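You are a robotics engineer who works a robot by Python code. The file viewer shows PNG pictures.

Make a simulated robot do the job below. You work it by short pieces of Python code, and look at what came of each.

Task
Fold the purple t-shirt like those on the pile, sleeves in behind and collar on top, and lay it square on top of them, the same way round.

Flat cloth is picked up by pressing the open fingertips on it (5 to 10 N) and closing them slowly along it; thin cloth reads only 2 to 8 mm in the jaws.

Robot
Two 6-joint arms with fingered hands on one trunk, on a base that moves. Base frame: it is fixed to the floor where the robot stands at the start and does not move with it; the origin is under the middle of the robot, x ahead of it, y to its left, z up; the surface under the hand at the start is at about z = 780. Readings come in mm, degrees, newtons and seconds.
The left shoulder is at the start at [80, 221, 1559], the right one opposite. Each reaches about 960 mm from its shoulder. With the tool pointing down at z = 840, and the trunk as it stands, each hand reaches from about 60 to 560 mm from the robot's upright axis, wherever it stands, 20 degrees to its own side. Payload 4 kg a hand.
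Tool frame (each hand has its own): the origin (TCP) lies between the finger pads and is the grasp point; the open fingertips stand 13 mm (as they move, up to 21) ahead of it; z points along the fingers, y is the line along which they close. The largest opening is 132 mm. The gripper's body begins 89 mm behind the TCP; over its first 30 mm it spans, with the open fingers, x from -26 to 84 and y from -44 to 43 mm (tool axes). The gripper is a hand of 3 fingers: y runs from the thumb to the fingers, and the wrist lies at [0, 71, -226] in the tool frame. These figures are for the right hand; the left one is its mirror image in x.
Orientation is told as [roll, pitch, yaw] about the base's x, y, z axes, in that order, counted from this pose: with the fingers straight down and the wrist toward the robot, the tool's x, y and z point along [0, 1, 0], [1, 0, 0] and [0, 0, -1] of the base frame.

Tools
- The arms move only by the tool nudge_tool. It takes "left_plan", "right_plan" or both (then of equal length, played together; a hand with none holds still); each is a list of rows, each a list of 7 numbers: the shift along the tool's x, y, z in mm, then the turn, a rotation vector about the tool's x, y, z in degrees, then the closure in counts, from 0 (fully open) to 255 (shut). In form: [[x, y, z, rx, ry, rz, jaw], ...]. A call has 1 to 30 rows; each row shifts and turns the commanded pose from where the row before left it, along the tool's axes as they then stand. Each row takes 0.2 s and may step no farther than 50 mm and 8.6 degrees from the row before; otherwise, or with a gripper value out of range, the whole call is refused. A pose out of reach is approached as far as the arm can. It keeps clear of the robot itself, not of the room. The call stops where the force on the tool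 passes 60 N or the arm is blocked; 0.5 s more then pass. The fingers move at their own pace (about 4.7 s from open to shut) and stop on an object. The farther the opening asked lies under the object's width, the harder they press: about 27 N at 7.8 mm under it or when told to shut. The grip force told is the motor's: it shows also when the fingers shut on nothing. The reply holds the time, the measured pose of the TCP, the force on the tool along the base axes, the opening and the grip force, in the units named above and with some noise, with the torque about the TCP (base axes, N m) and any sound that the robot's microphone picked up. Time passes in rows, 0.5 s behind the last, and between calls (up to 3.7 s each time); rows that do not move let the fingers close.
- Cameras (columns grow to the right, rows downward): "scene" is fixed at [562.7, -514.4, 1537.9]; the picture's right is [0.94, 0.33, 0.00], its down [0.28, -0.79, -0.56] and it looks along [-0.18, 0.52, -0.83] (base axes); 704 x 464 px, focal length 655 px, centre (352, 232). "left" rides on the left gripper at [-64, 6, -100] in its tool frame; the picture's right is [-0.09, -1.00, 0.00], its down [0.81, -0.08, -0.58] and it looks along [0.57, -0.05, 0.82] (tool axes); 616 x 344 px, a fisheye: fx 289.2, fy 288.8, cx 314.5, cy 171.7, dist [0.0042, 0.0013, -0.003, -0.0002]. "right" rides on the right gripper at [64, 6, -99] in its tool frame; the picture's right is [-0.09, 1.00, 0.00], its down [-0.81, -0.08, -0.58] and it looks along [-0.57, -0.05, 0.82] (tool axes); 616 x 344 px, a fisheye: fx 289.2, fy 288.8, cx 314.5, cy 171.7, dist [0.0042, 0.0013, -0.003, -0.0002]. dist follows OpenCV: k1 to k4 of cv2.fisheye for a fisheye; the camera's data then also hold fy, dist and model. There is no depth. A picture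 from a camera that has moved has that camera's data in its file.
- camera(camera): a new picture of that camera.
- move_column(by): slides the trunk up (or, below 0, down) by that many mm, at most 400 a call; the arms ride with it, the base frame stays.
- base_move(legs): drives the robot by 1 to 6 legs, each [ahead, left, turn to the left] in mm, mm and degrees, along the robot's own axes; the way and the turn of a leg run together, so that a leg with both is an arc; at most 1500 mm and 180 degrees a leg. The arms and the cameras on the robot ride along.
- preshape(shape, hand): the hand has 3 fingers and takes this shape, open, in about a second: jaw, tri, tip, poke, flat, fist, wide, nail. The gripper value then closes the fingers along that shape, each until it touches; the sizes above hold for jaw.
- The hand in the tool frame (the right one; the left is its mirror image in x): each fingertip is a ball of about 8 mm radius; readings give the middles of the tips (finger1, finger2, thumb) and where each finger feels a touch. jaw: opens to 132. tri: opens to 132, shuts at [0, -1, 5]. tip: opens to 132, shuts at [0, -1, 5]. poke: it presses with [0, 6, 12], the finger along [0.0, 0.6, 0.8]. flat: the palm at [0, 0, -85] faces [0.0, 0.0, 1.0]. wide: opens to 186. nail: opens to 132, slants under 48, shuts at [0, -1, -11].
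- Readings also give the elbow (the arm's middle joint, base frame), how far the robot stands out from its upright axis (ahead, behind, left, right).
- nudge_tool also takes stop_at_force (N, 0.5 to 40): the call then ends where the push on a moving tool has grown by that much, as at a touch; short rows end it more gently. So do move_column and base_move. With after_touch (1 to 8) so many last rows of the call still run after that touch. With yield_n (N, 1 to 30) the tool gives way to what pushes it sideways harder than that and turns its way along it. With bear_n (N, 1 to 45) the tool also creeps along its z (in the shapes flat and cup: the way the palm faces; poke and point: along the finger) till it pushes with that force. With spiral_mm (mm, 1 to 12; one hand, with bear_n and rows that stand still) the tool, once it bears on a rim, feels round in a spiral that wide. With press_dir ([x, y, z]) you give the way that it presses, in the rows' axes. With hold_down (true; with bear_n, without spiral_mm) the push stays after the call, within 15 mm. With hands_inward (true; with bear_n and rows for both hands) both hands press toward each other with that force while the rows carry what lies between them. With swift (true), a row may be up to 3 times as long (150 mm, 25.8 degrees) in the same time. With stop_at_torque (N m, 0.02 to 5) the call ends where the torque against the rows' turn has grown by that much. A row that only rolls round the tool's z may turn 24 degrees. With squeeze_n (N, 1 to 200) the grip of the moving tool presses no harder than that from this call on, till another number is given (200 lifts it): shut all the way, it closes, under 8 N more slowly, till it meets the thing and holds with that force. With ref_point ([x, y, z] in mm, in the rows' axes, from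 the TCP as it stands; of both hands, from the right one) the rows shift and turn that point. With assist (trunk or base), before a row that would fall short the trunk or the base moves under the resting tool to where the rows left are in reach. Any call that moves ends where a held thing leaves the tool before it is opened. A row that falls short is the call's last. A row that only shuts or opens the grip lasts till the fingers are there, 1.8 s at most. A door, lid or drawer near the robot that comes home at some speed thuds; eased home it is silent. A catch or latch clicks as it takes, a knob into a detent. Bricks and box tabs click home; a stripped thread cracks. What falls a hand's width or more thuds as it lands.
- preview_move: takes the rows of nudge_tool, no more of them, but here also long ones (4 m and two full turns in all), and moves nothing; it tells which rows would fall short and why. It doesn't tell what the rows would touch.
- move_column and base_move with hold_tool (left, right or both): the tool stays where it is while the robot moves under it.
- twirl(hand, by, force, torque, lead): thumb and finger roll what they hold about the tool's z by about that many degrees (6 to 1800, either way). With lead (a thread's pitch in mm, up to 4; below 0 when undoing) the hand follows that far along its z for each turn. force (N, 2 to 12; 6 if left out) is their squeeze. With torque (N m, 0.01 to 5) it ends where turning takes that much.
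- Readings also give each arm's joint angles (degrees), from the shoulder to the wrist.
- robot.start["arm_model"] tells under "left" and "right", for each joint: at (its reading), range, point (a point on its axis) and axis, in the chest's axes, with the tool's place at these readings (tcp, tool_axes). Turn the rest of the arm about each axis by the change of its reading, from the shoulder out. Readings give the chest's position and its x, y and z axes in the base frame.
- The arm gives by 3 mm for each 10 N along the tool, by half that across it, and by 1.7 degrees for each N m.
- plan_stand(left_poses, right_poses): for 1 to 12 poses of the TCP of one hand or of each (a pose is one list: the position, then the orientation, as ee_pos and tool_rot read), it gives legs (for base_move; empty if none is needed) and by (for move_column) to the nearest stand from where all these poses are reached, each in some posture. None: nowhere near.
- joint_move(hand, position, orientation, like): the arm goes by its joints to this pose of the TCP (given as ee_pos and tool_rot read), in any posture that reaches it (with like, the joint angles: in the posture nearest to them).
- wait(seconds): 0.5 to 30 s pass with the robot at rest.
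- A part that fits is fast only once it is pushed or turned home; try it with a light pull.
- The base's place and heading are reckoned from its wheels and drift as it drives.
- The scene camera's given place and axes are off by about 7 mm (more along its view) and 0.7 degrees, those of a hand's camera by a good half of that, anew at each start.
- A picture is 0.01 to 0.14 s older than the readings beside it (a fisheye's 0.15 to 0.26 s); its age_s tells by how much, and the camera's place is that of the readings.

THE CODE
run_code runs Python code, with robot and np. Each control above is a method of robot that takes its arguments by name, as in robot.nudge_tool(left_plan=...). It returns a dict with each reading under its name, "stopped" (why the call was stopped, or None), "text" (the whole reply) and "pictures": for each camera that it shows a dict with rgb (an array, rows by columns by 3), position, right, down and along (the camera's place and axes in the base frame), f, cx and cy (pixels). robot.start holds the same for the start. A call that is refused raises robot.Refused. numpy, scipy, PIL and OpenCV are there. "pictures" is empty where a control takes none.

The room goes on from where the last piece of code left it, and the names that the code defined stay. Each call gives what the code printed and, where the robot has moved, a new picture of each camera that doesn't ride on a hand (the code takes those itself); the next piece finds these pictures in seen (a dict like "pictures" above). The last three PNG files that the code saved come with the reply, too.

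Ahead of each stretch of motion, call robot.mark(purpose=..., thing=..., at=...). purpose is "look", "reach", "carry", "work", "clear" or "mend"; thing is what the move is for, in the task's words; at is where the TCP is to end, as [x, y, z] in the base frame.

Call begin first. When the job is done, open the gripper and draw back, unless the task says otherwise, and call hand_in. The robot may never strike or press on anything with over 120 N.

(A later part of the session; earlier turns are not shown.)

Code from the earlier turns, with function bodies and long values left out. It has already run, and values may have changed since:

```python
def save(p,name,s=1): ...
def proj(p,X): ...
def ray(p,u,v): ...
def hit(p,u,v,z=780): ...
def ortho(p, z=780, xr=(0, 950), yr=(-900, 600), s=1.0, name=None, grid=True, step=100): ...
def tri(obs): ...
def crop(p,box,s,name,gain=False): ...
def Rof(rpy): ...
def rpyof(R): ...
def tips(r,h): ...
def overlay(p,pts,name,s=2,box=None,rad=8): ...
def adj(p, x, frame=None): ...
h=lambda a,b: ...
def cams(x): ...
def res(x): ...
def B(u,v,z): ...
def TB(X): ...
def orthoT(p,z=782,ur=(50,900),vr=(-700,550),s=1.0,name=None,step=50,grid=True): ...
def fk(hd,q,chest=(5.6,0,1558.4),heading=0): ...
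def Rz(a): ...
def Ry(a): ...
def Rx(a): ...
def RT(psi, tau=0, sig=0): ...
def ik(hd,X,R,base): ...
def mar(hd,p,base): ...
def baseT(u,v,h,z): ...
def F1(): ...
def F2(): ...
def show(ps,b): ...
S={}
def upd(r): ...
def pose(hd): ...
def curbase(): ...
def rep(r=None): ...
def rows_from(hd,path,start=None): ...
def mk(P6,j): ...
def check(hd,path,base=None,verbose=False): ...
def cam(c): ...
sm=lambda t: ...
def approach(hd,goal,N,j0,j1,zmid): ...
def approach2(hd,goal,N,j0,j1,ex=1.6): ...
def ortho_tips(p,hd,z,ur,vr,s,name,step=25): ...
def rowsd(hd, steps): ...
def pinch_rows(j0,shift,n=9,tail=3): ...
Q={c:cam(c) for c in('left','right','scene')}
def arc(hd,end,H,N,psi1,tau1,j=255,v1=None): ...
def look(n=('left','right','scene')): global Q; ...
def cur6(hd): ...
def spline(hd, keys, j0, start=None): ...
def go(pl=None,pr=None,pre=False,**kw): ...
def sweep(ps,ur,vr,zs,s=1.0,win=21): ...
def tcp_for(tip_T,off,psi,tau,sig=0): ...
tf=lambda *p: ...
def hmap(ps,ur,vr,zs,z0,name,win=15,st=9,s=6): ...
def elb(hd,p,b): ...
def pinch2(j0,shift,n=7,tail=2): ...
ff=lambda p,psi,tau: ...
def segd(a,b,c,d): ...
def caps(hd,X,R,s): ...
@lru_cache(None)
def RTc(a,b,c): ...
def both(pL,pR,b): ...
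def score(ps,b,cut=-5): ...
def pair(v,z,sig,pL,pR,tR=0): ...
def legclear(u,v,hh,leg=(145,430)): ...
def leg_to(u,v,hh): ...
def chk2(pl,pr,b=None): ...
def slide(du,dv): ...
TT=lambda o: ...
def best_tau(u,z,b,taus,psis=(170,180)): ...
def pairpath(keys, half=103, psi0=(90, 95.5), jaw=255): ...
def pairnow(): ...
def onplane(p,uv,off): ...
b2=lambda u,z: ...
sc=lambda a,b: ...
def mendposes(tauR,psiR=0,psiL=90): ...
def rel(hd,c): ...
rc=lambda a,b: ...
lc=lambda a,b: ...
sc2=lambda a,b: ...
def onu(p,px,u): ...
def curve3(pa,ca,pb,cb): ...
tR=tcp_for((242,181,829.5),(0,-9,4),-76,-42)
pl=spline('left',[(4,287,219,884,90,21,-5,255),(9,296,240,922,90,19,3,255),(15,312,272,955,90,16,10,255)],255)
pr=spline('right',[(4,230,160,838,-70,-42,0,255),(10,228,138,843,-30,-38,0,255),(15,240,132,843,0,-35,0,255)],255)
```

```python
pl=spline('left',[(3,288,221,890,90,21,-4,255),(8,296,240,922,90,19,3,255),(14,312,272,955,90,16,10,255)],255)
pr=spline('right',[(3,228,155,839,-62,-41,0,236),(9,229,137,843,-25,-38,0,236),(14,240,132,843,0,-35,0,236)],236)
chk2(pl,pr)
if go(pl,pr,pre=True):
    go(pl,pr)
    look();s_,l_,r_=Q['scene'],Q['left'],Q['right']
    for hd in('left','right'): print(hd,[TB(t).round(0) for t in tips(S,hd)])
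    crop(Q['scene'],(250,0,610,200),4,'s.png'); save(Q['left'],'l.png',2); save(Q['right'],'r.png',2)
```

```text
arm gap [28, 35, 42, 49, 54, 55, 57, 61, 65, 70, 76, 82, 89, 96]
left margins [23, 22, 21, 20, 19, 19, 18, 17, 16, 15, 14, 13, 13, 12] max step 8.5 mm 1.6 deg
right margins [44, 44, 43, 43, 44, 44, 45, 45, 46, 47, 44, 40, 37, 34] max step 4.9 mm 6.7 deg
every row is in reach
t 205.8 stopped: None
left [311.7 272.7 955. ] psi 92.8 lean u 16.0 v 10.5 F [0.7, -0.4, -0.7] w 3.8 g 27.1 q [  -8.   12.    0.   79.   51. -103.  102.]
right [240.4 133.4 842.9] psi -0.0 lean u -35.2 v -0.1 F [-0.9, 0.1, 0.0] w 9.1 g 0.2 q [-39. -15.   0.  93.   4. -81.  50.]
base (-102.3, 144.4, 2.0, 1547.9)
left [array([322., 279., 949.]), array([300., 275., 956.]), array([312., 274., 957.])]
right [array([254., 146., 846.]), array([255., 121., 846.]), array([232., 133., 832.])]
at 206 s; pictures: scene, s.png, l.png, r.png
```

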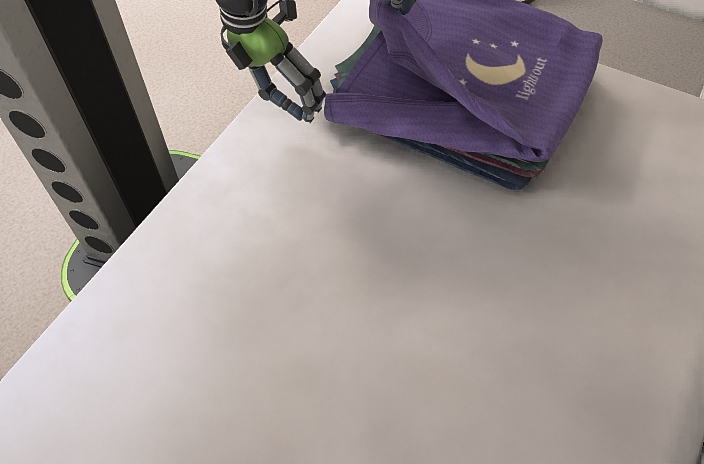

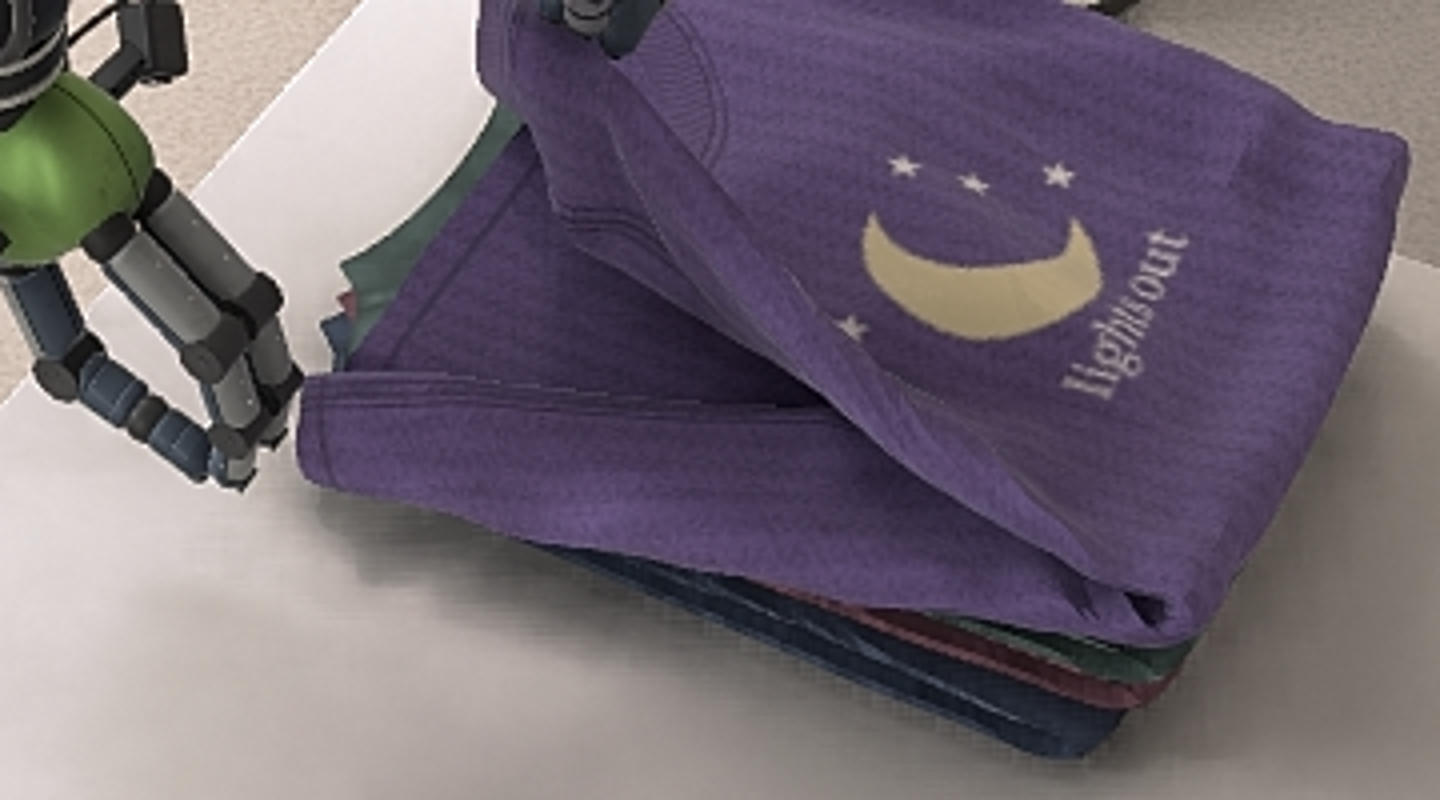

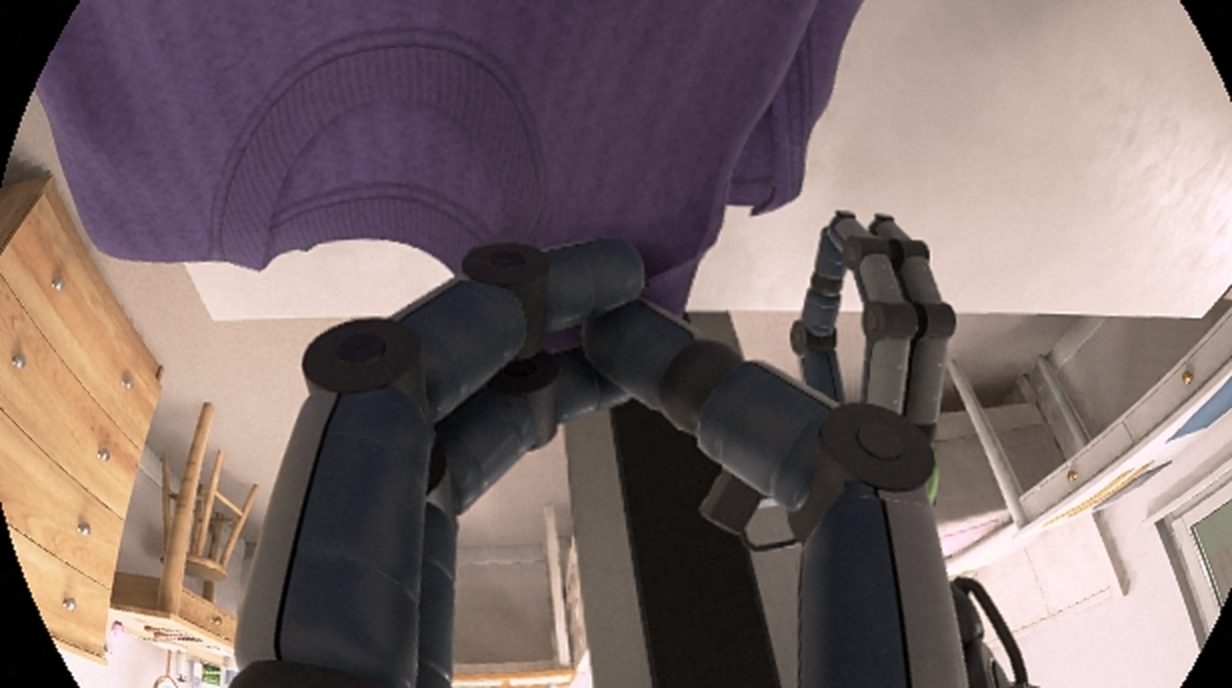

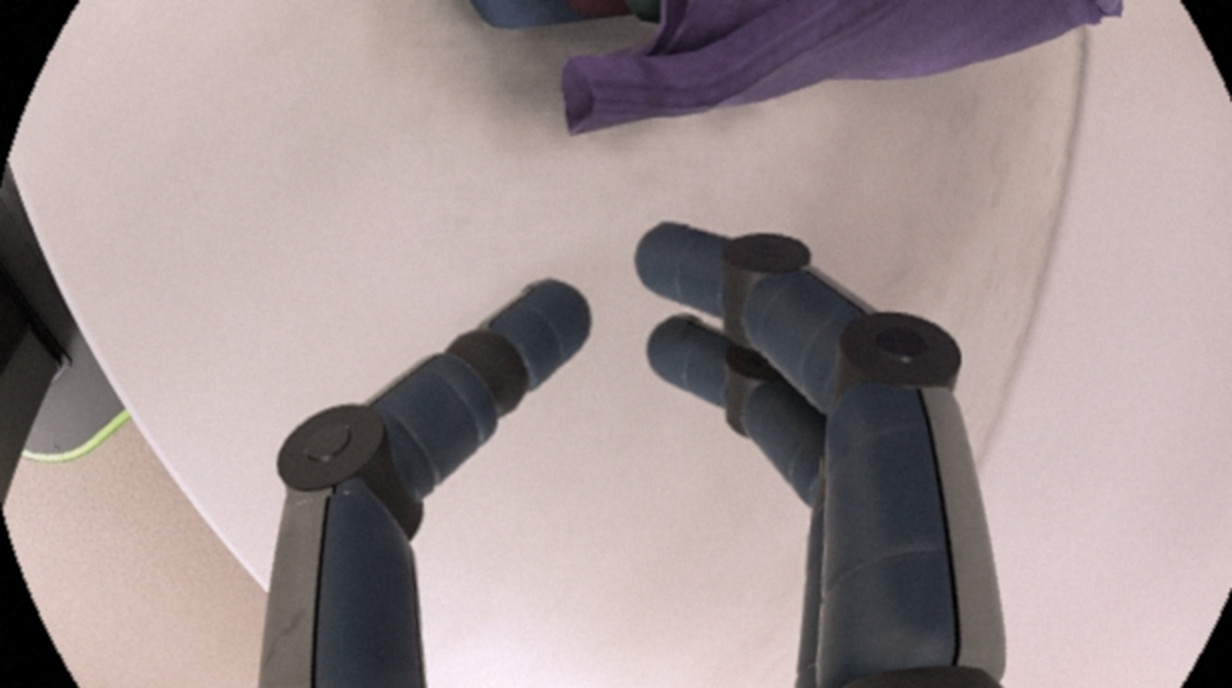

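```python
off=np.array(S['right_fingertips'][2]);print(off)
def th(u,v,z,ta=-42): return (*tcp_for((u,v,z),off,0,ta),0,ta,0,236)
robot.mark(purpose='mend',thing='side flap of the purple t-shirt that overhangs the pile',at=[float(x) for x in B(*th(269,240,850)[:3])])
pr=spline('right',[(4,*th(268,140,829,-40)),(7,*th(274,152,834)),(10,*th(274,165,844)),(14,*th(273,187,852)),(18,*th(271,213,852)),(23,*th(269,240,850))],236)
pl=spline('left',[(10,319,288,968,90,16,8,255),(23,319,288,968,90,16,8,255)],255)
chk2(pl,pr)
if go(pl,pr,pre=True):
    go(pl,pr)
    look();s_,l_,r_=Q['scene'],Q['left'],Q['right']
    for hd in('left','right'): print(hd,[TB(t).round(0) for t in tips(S,hd)])
    crop(Q['scene'],(250,0,610,200),4,'s.png'); save(Q['left'],'l.png',2); save(Q['right'],'r.png',2)
```

```text
[  0.  -13.4   4.1]
arm gap [89, 84, 81, 80, 79, 78, 76, 74, 72, 69, 66, 63, 61, 59, 58, 57, 56, 56, 54, 51, 49, 48, 46]
left margins [11, 11, 11, 10, 10, 10, 10, 9, 9, 9, 9, 9, 9, 9, 9, 9, 9, 9, 9, 9, 9, 9, 9] max step 3.1 mm 0.3 deg
right margins [35, 36, 37, 38, 39, 39, 39, 38, 38, 37, 37, 36, 36, 35, 35, 35, 35, 35, 35, 35, 36, 36, 36] max step 12.2 mm 1.4 deg
every row is in reach
t 210.9 stopped: None
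left [319.1 287.9 967.9] psi 92.3 lean u 15.8 v 8.4 F [0.5, 0.4, -0.9] w 3.8 g 27.0 q [  -8.   13.    0.   80.   49. -105.  102.]
right [276.  239.  862.1] psi 0.2 lean u -41.7 v 0.4 F [-2.2, -3.0, 5.4] w 8.7 g 0.0 q [-49.  -1.   0.  82.  -2. -80.  60.]
base (-102.3, 144.4, 2.0, 1548.0)
left [array([329., 294., 962.]), array([308., 290., 969.]), array([319., 289., 970.])]
right [array([289., 251., 867.]), array([291., 227., 867.]), array([270., 238., 851.])]
at 211 s; pictures: scene, s.png, l.png, r.png
```

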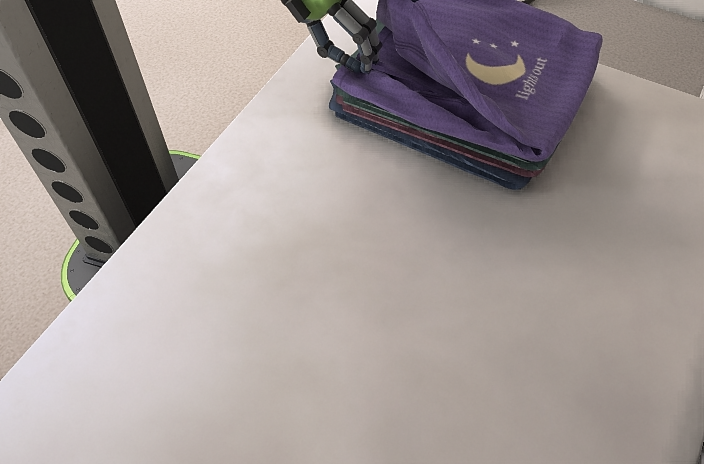

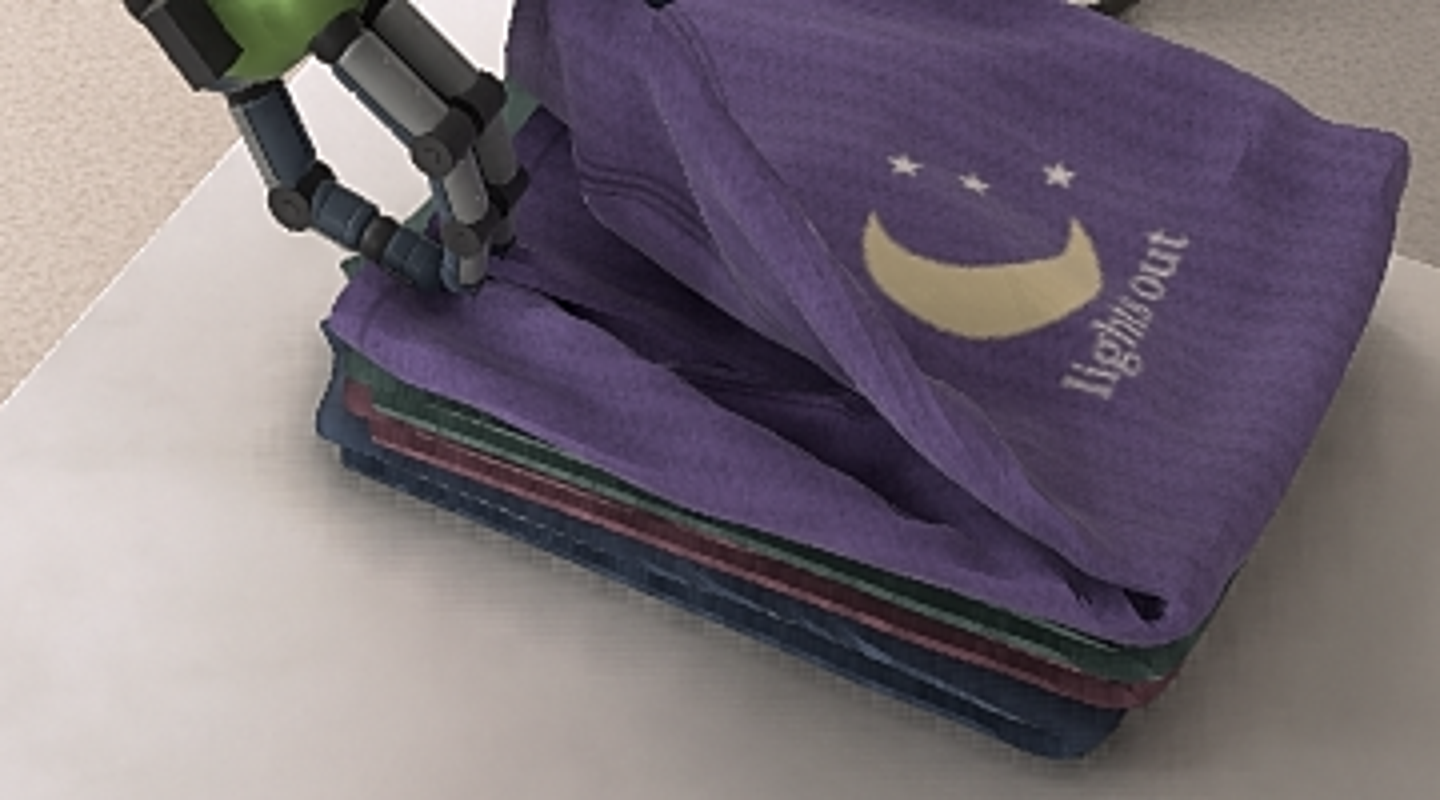

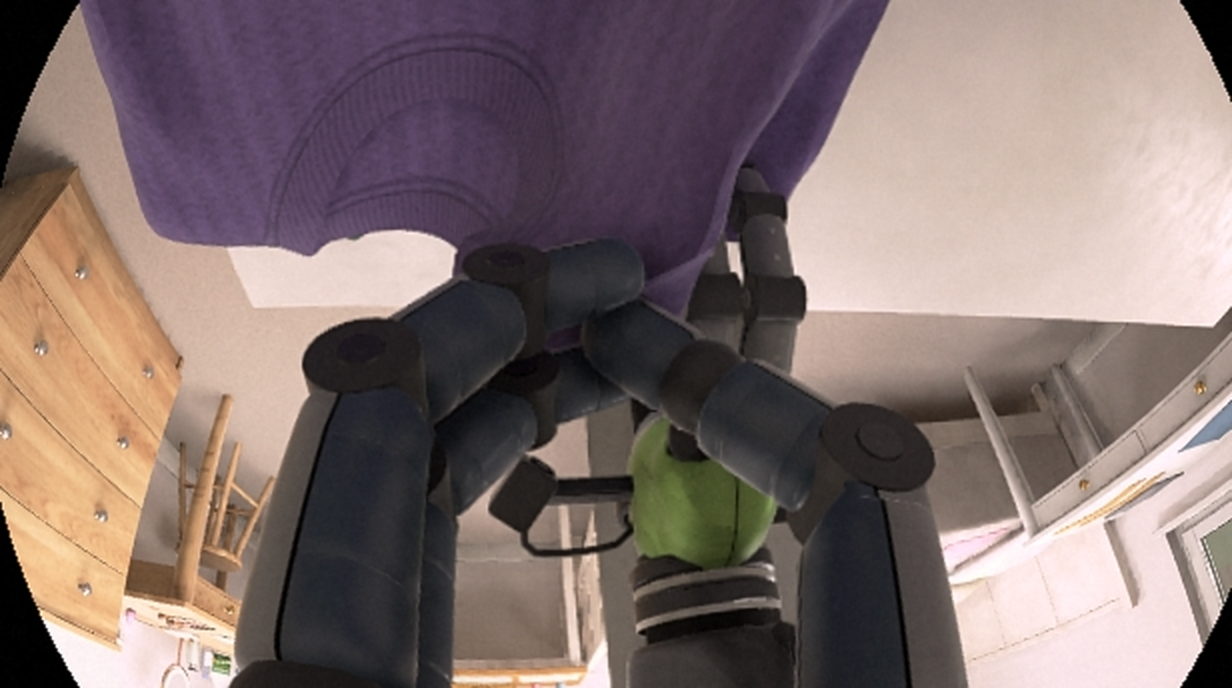

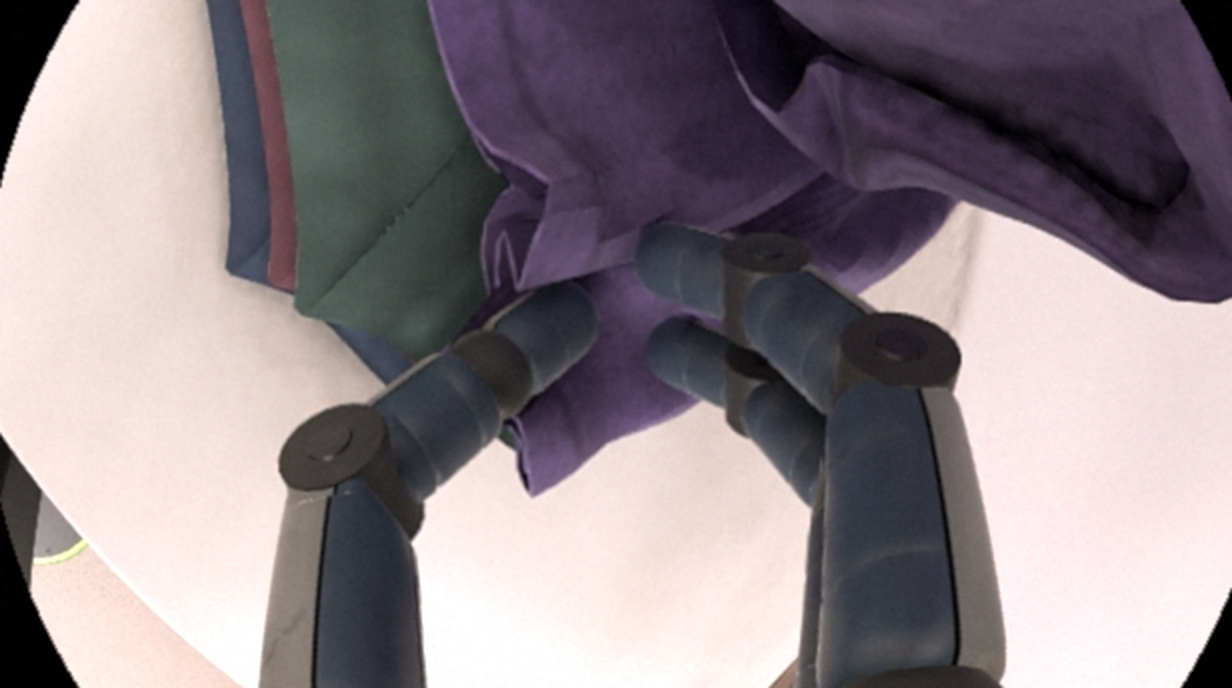

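```python
Q6=Q
crop(r_,(200,50,500,260),4,'r.png',(10,170))
crop(s_,(320,40,560,180),6,'s.png',(10,150))
ortho_tips(r_,'right',848,(200,420),(150,330),4,'o.png')
print(S['right_touch'] if 'right_touch' in S else None)
```

```text
[None, [-16.5, 27.2, 14.7], None]
at 211 s; pictures: r.png, s.png, o.png
```

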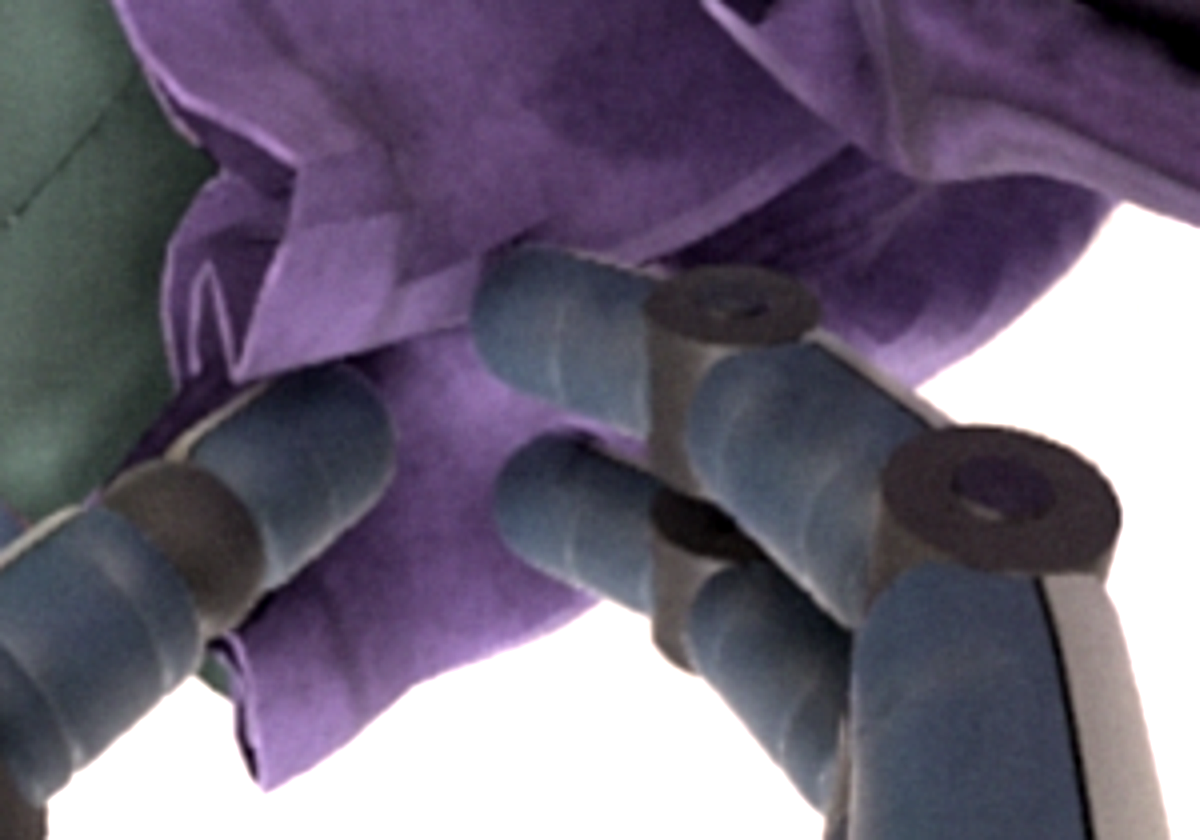

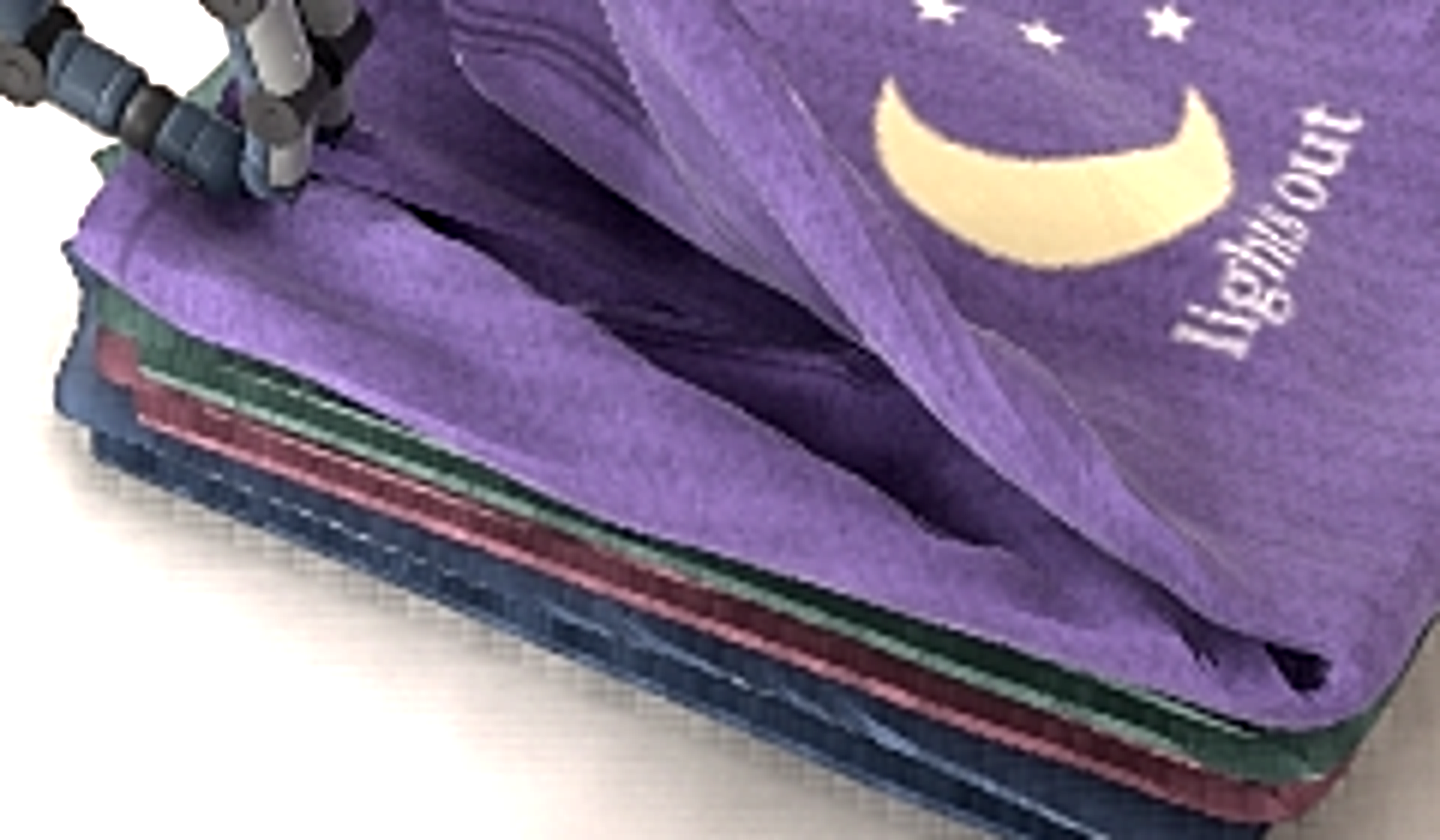

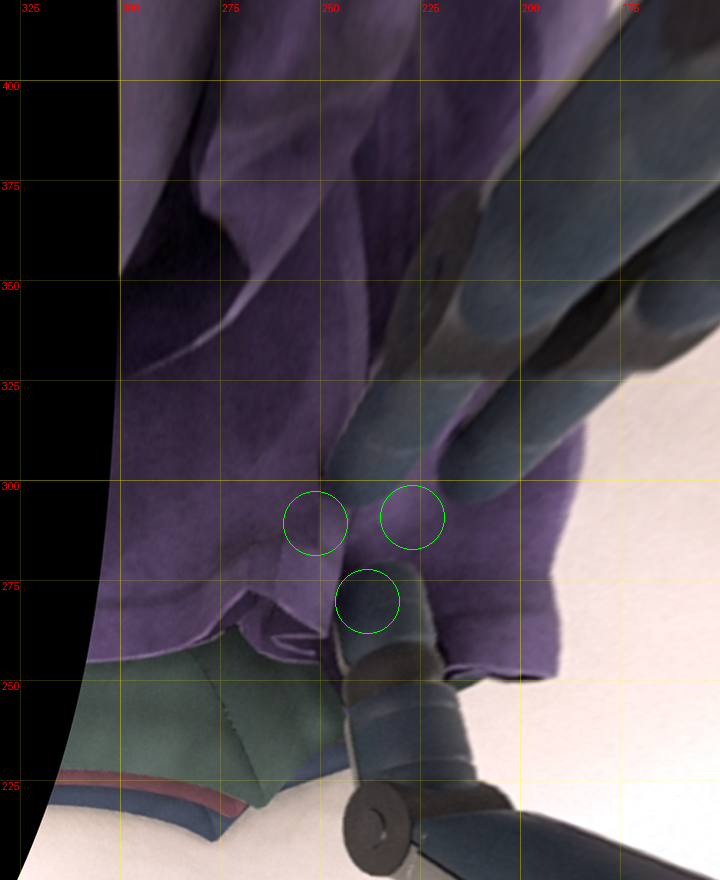

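```python
off=np.array(S['right_fingertips'][2])
pr=spline('right',[(6,*th(258,240,851)),(7,*th(258,240,852)),(12,*th(254,242,872))],236)
pl=spline('left',[(6,309,288,968,90,16,8,255),(12,309,288,968,90,16,8,255)],255)
chk2(pl,pr)
if go(pl,pr,pre=True):
    go(pl,pr)
    look();s_,l_,r_=Q['scene'],Q['left'],Q['right']
    for hd in('left','right'): print(hd,[TB(t).round(0) for t in tips(S,hd)])
    crop(Q['scene'],(250,0,610,200),4,'s.png'); save(Q['left'],'l.png',2); save(Q['right'],'r.png',2)
```

```text
arm gap [47, 47, 48, 48, 48, 47, 47, 47, 47, 47, 46, 43]
left margins [9, 9, 9, 9, 9, 9, 9, 9, 9, 9, 9, 9] max step 2.5 mm 0.1 deg
right margins [35, 36, 36, 36, 36, 36, 35, 35, 35, 34, 33, 32] max step 6.2 mm 0.1 deg
every row is in reach
t 213.7 stopped: None
left [309.  288.4 967.9] psi 92.3 lean u 16.1 v 8.1 F [1.4, -0.2, -0.2] w 3.8 g 26.7 q [  -8.   12.    0.   82.   49. -106.  103.]
right [260.1 243.2 882.2] psi 0.0 lean u -42.0 v 0.1 F [-1.5, -0.8, 0.3] w 8.7 g 0.0 q [-51.  -3.   0.  87.  -2. -83.  63.]
base (-102.3, 144.5, 2.0, 1547.9)
left [array([319., 294., 962.]), array([297., 291., 969.]), array([309., 289., 970.])]
right [array([273., 255., 887.]), array([275., 231., 887.]), array([252., 243., 868.])]
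at 214 s; pictures: scene, s.png, l.png, r.png
```

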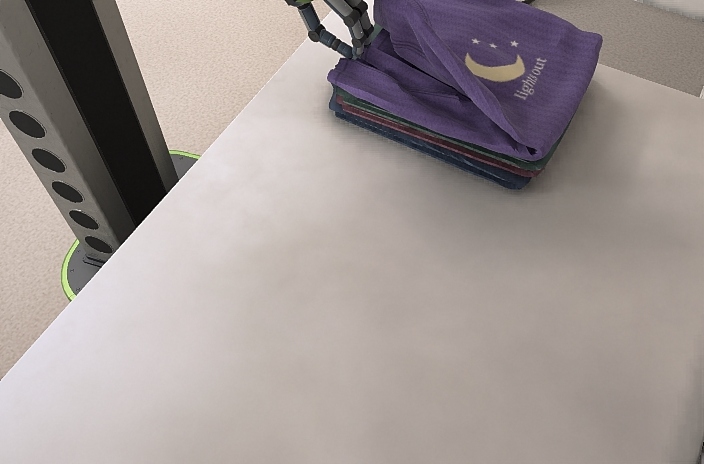

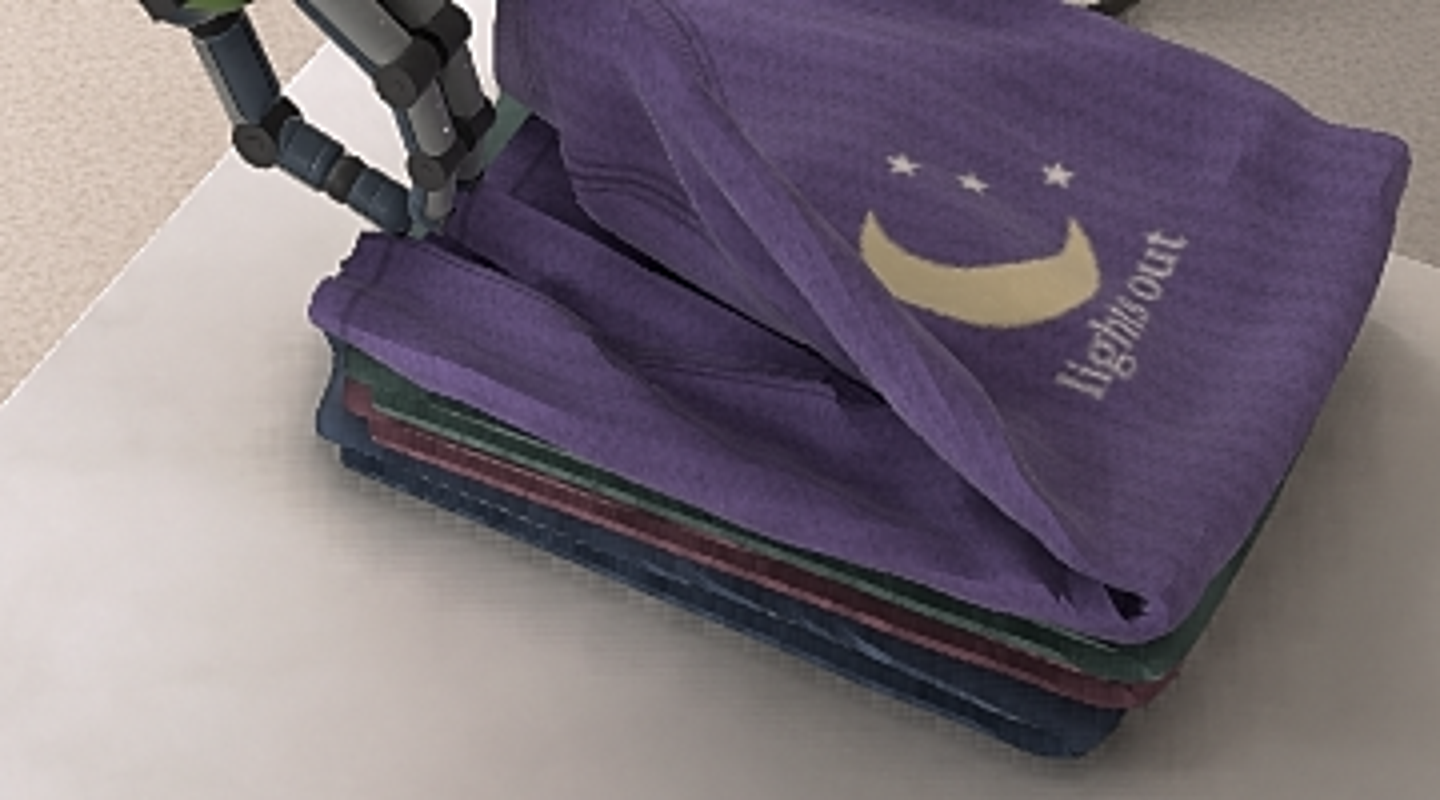

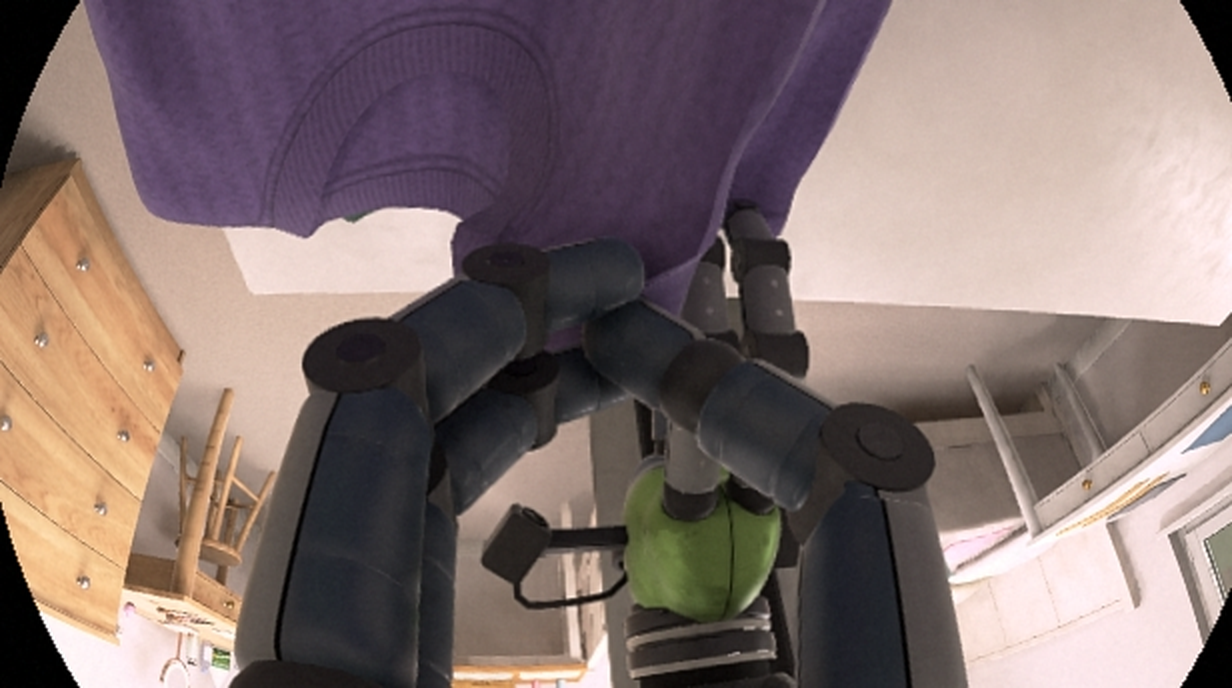

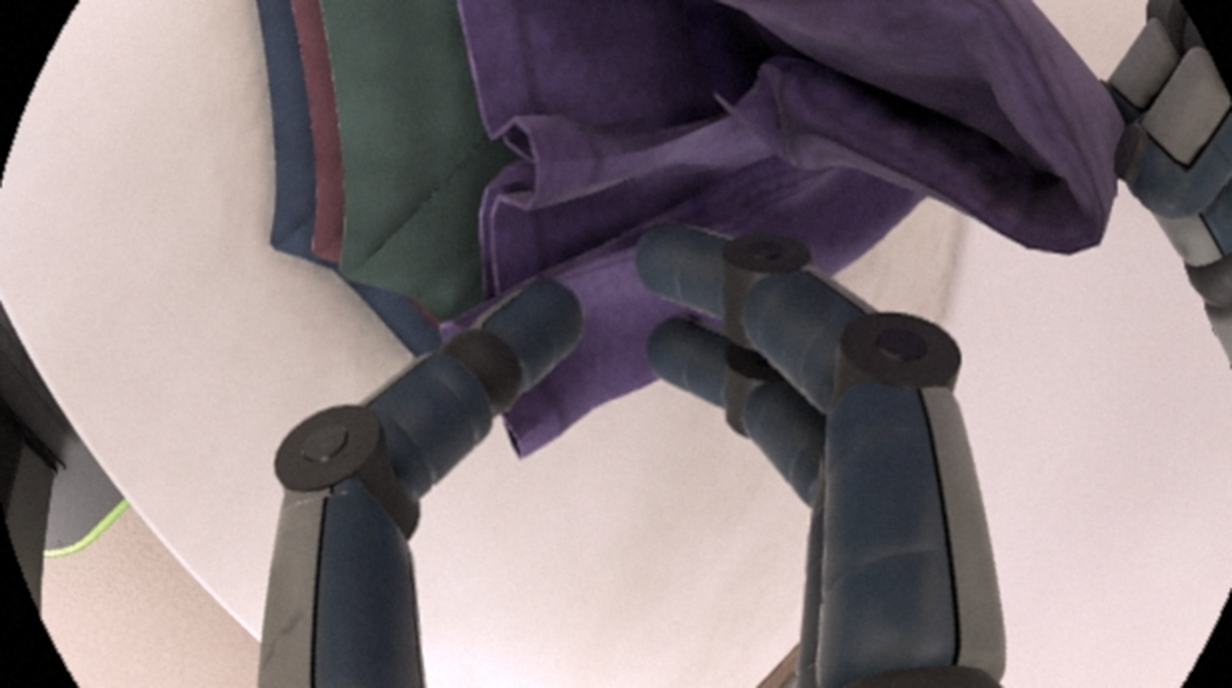

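```python
Q7=Q
s_c=dict(s_);s_c['cx']=s_['cx']+4.5;s_c['cy']=s_['cy']-1.5
for hd in('right',):
    for t in tips(S,hd): print(hd,np.round((np.array(proj(s_c,t))-[320,30])*8,0))
crop(s_,(320,30,480,130),8,'s.png',(10,140))
crop(r_,(200,30,440,240),5,'r.png',(10,150))
ortho_tips(r_,'right',850,(200,420),(150,330),4,'o.png')
```

```text
right [364. 104.]
right [306. 186.]
right [231. 189.]
at 214 s; pictures: s.png, r.png, o.png
```

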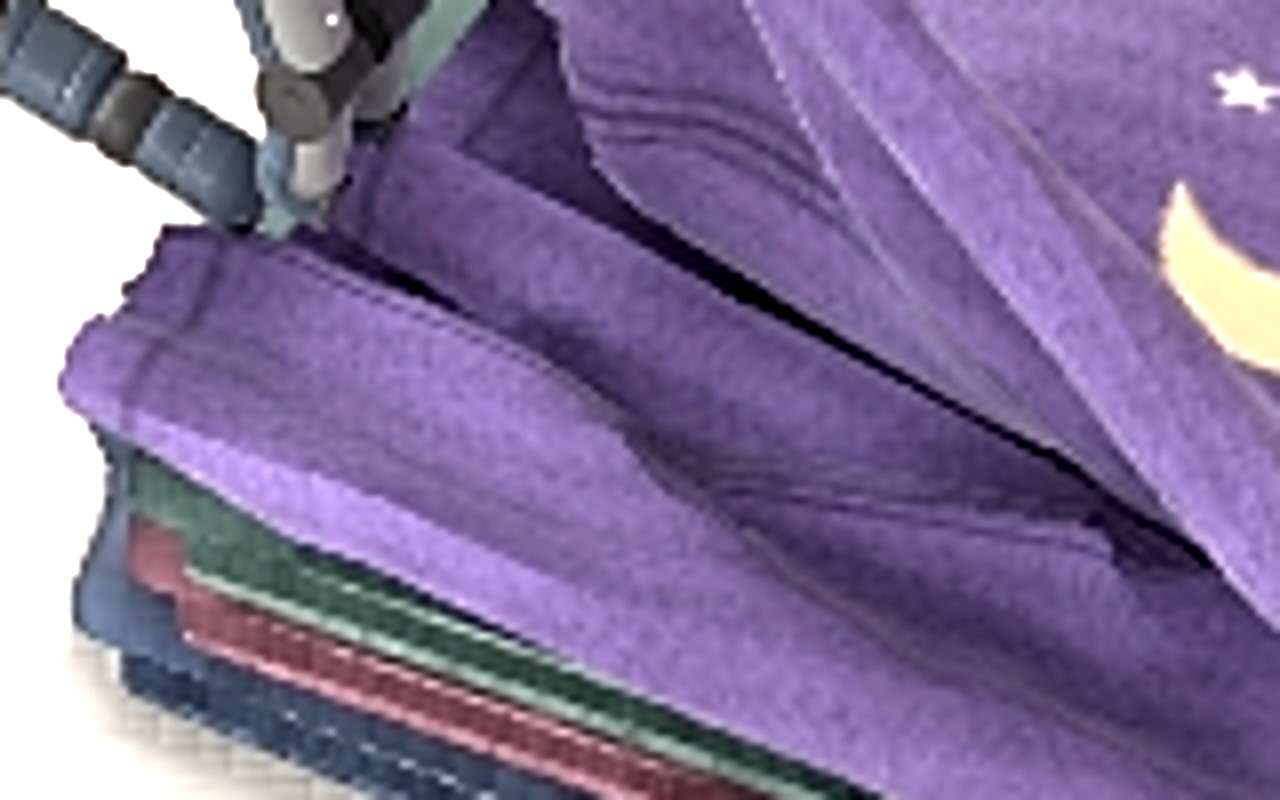

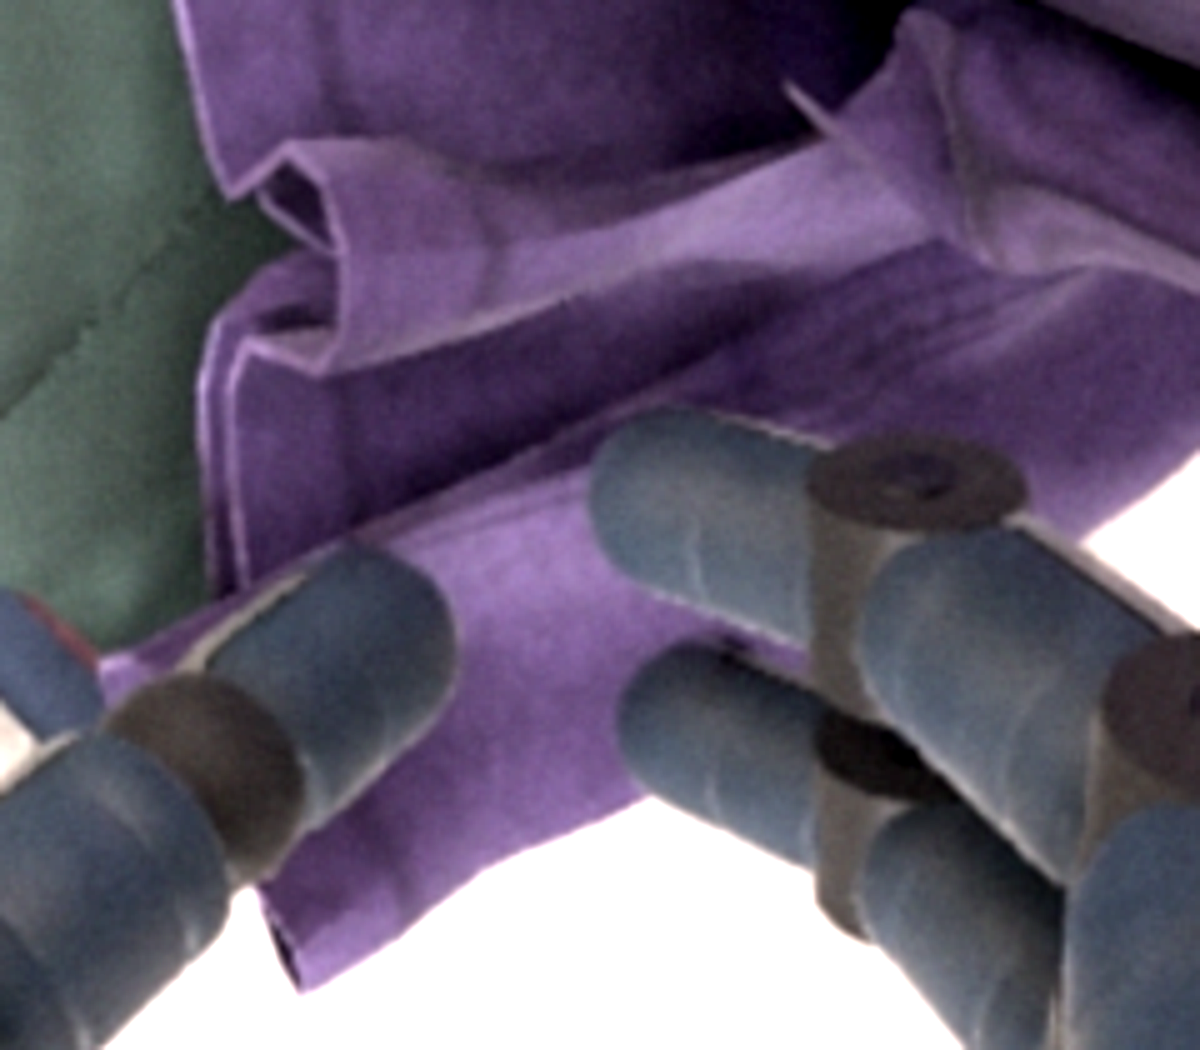

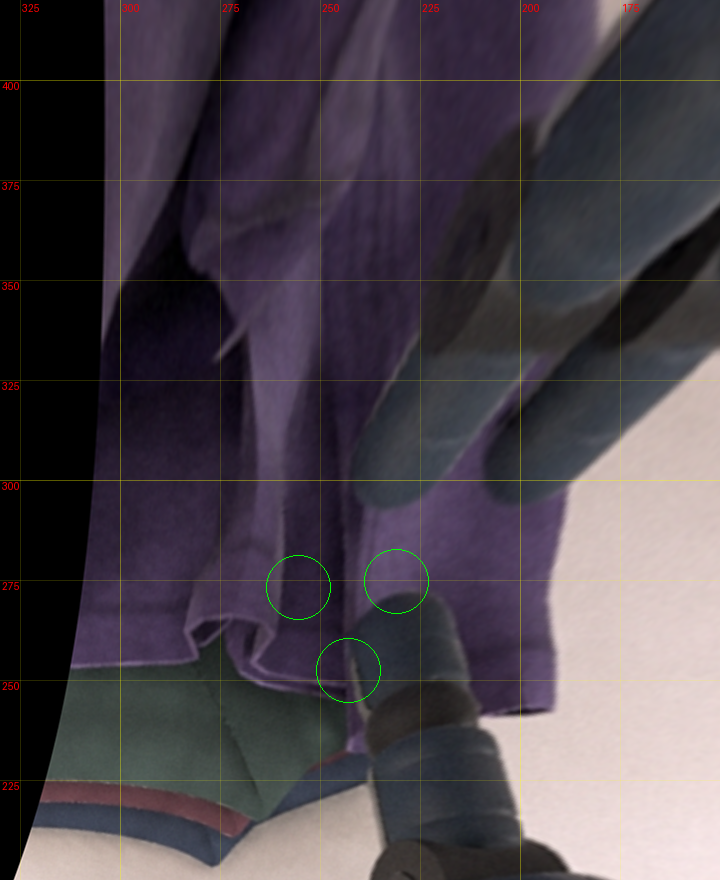

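```python
r5=lambda a,b:(200+a/5-.4,30+b/5-.4); s8=lambda a,b:(320+a/8-.44,30+b/8-.44)
print('flap corner',TT(tri([(r_,*r5(100,662)),(s_c,*s8(163,228))])))
print('ridge top',TT(tri([(r_,*r5(490,280)),(s_c,*s8(385,150))])),TT(tri([(r_,*r5(495,240)),(s_c,*s8(385,150))])))
print('roll',TT(tri([(r_,*r5(300,990)),(s_c,*s8(75,345))])))
print('hem flat',TT(tri([(r_,*r5(320,30)),(s_c,*s8(480,120))])))
print('ridge mid',TT(tri([(r_,*r5(760,170)),(s_c,*s8(700,275))])))
```

```text
flap corner (array([234., 245., 851.]), array([1.8, 1.8]))
ridge top (array([270., 270., 866.]), array([1.1, 1.1])) (array([271., 272., 865.]), array([2.6, 2.6]))
roll (array([240., 202., 859.]), array([1.4, 1.4]))
hem flat (array([271., 296., 851.]), array([4.3, 4.3]))
ridge mid (array([327., 272., 854.]), array([6.7, 6.7]))
at 214 s; pictures: none, as the robot has not moved
```

```python
robot.mark(purpose='mend',thing='shoulder of the purple t-shirt, laid back over the tucked flap',at=[float(x) for x in B(277,205,878)])
pr=spline('right',[(4,225,243,892,0,-43,0,225),(11,175,225,915,0,-45,0,190),(18,150,205,935,0,-45,0,150)],236)
pl=spline('left',[(3,308,285,966,90,16,8,255),(8,297,257,942,90,18,5,255),(13,284,224,908,90,20,-2,255),(18,277,205,878,90,22,-8,255)],255)
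chk2(pl,pr)
if go(pl,pr,pre=True):
    go(pl,pr)
    look();s_,l_,r_=Q['scene'],Q['left'],Q['right']
    crop(Q['scene'],(250,0,610,200),4,'s.png'); save(Q['left'],'l.png',2); save(Q['right'],'r.png',2)
```

```text
arm gap [48, 48, 46, 42, 38, 34, 31, 30, 28, 27, 24, 21, 19, 18, 17, 17, 18, 19]
left margins [9, 9, 9, 10, 10, 11, 12, 13, 14, 15, 17, 18, 19, 20, 21, 22, 23, 24] max step 10.5 mm 1.6 deg
right margins [32, 31, 31, 31, 30, 30, 30, 29, 29, 28, 28, 27, 27, 26, 26, 25, 25, 25] max step 9.5 mm 0.4 deg
every row is in reach
t 217.9 stopped: None
left [276.5 204.3 878.2] psi 86.9 lean u 22.0 v -8.2 F [0.3, 1.0, 0.1] w 3.8 g 27.0 q [-26.  16.   0.  64.  37. -91. 108.]
right [150.4 204.6 934.7] psi -0.1 lean u -45.2 v -0.2 F [-1.8, -0.8, 0.5] w 54.0 g 0.0 q [-70. -15.   0. 106.  -5. -90.  81.]
base (-102.3, 144.4, 2.0, 1547.9)
at 218 s; pictures: scene, s.png, l.png, r.png
```

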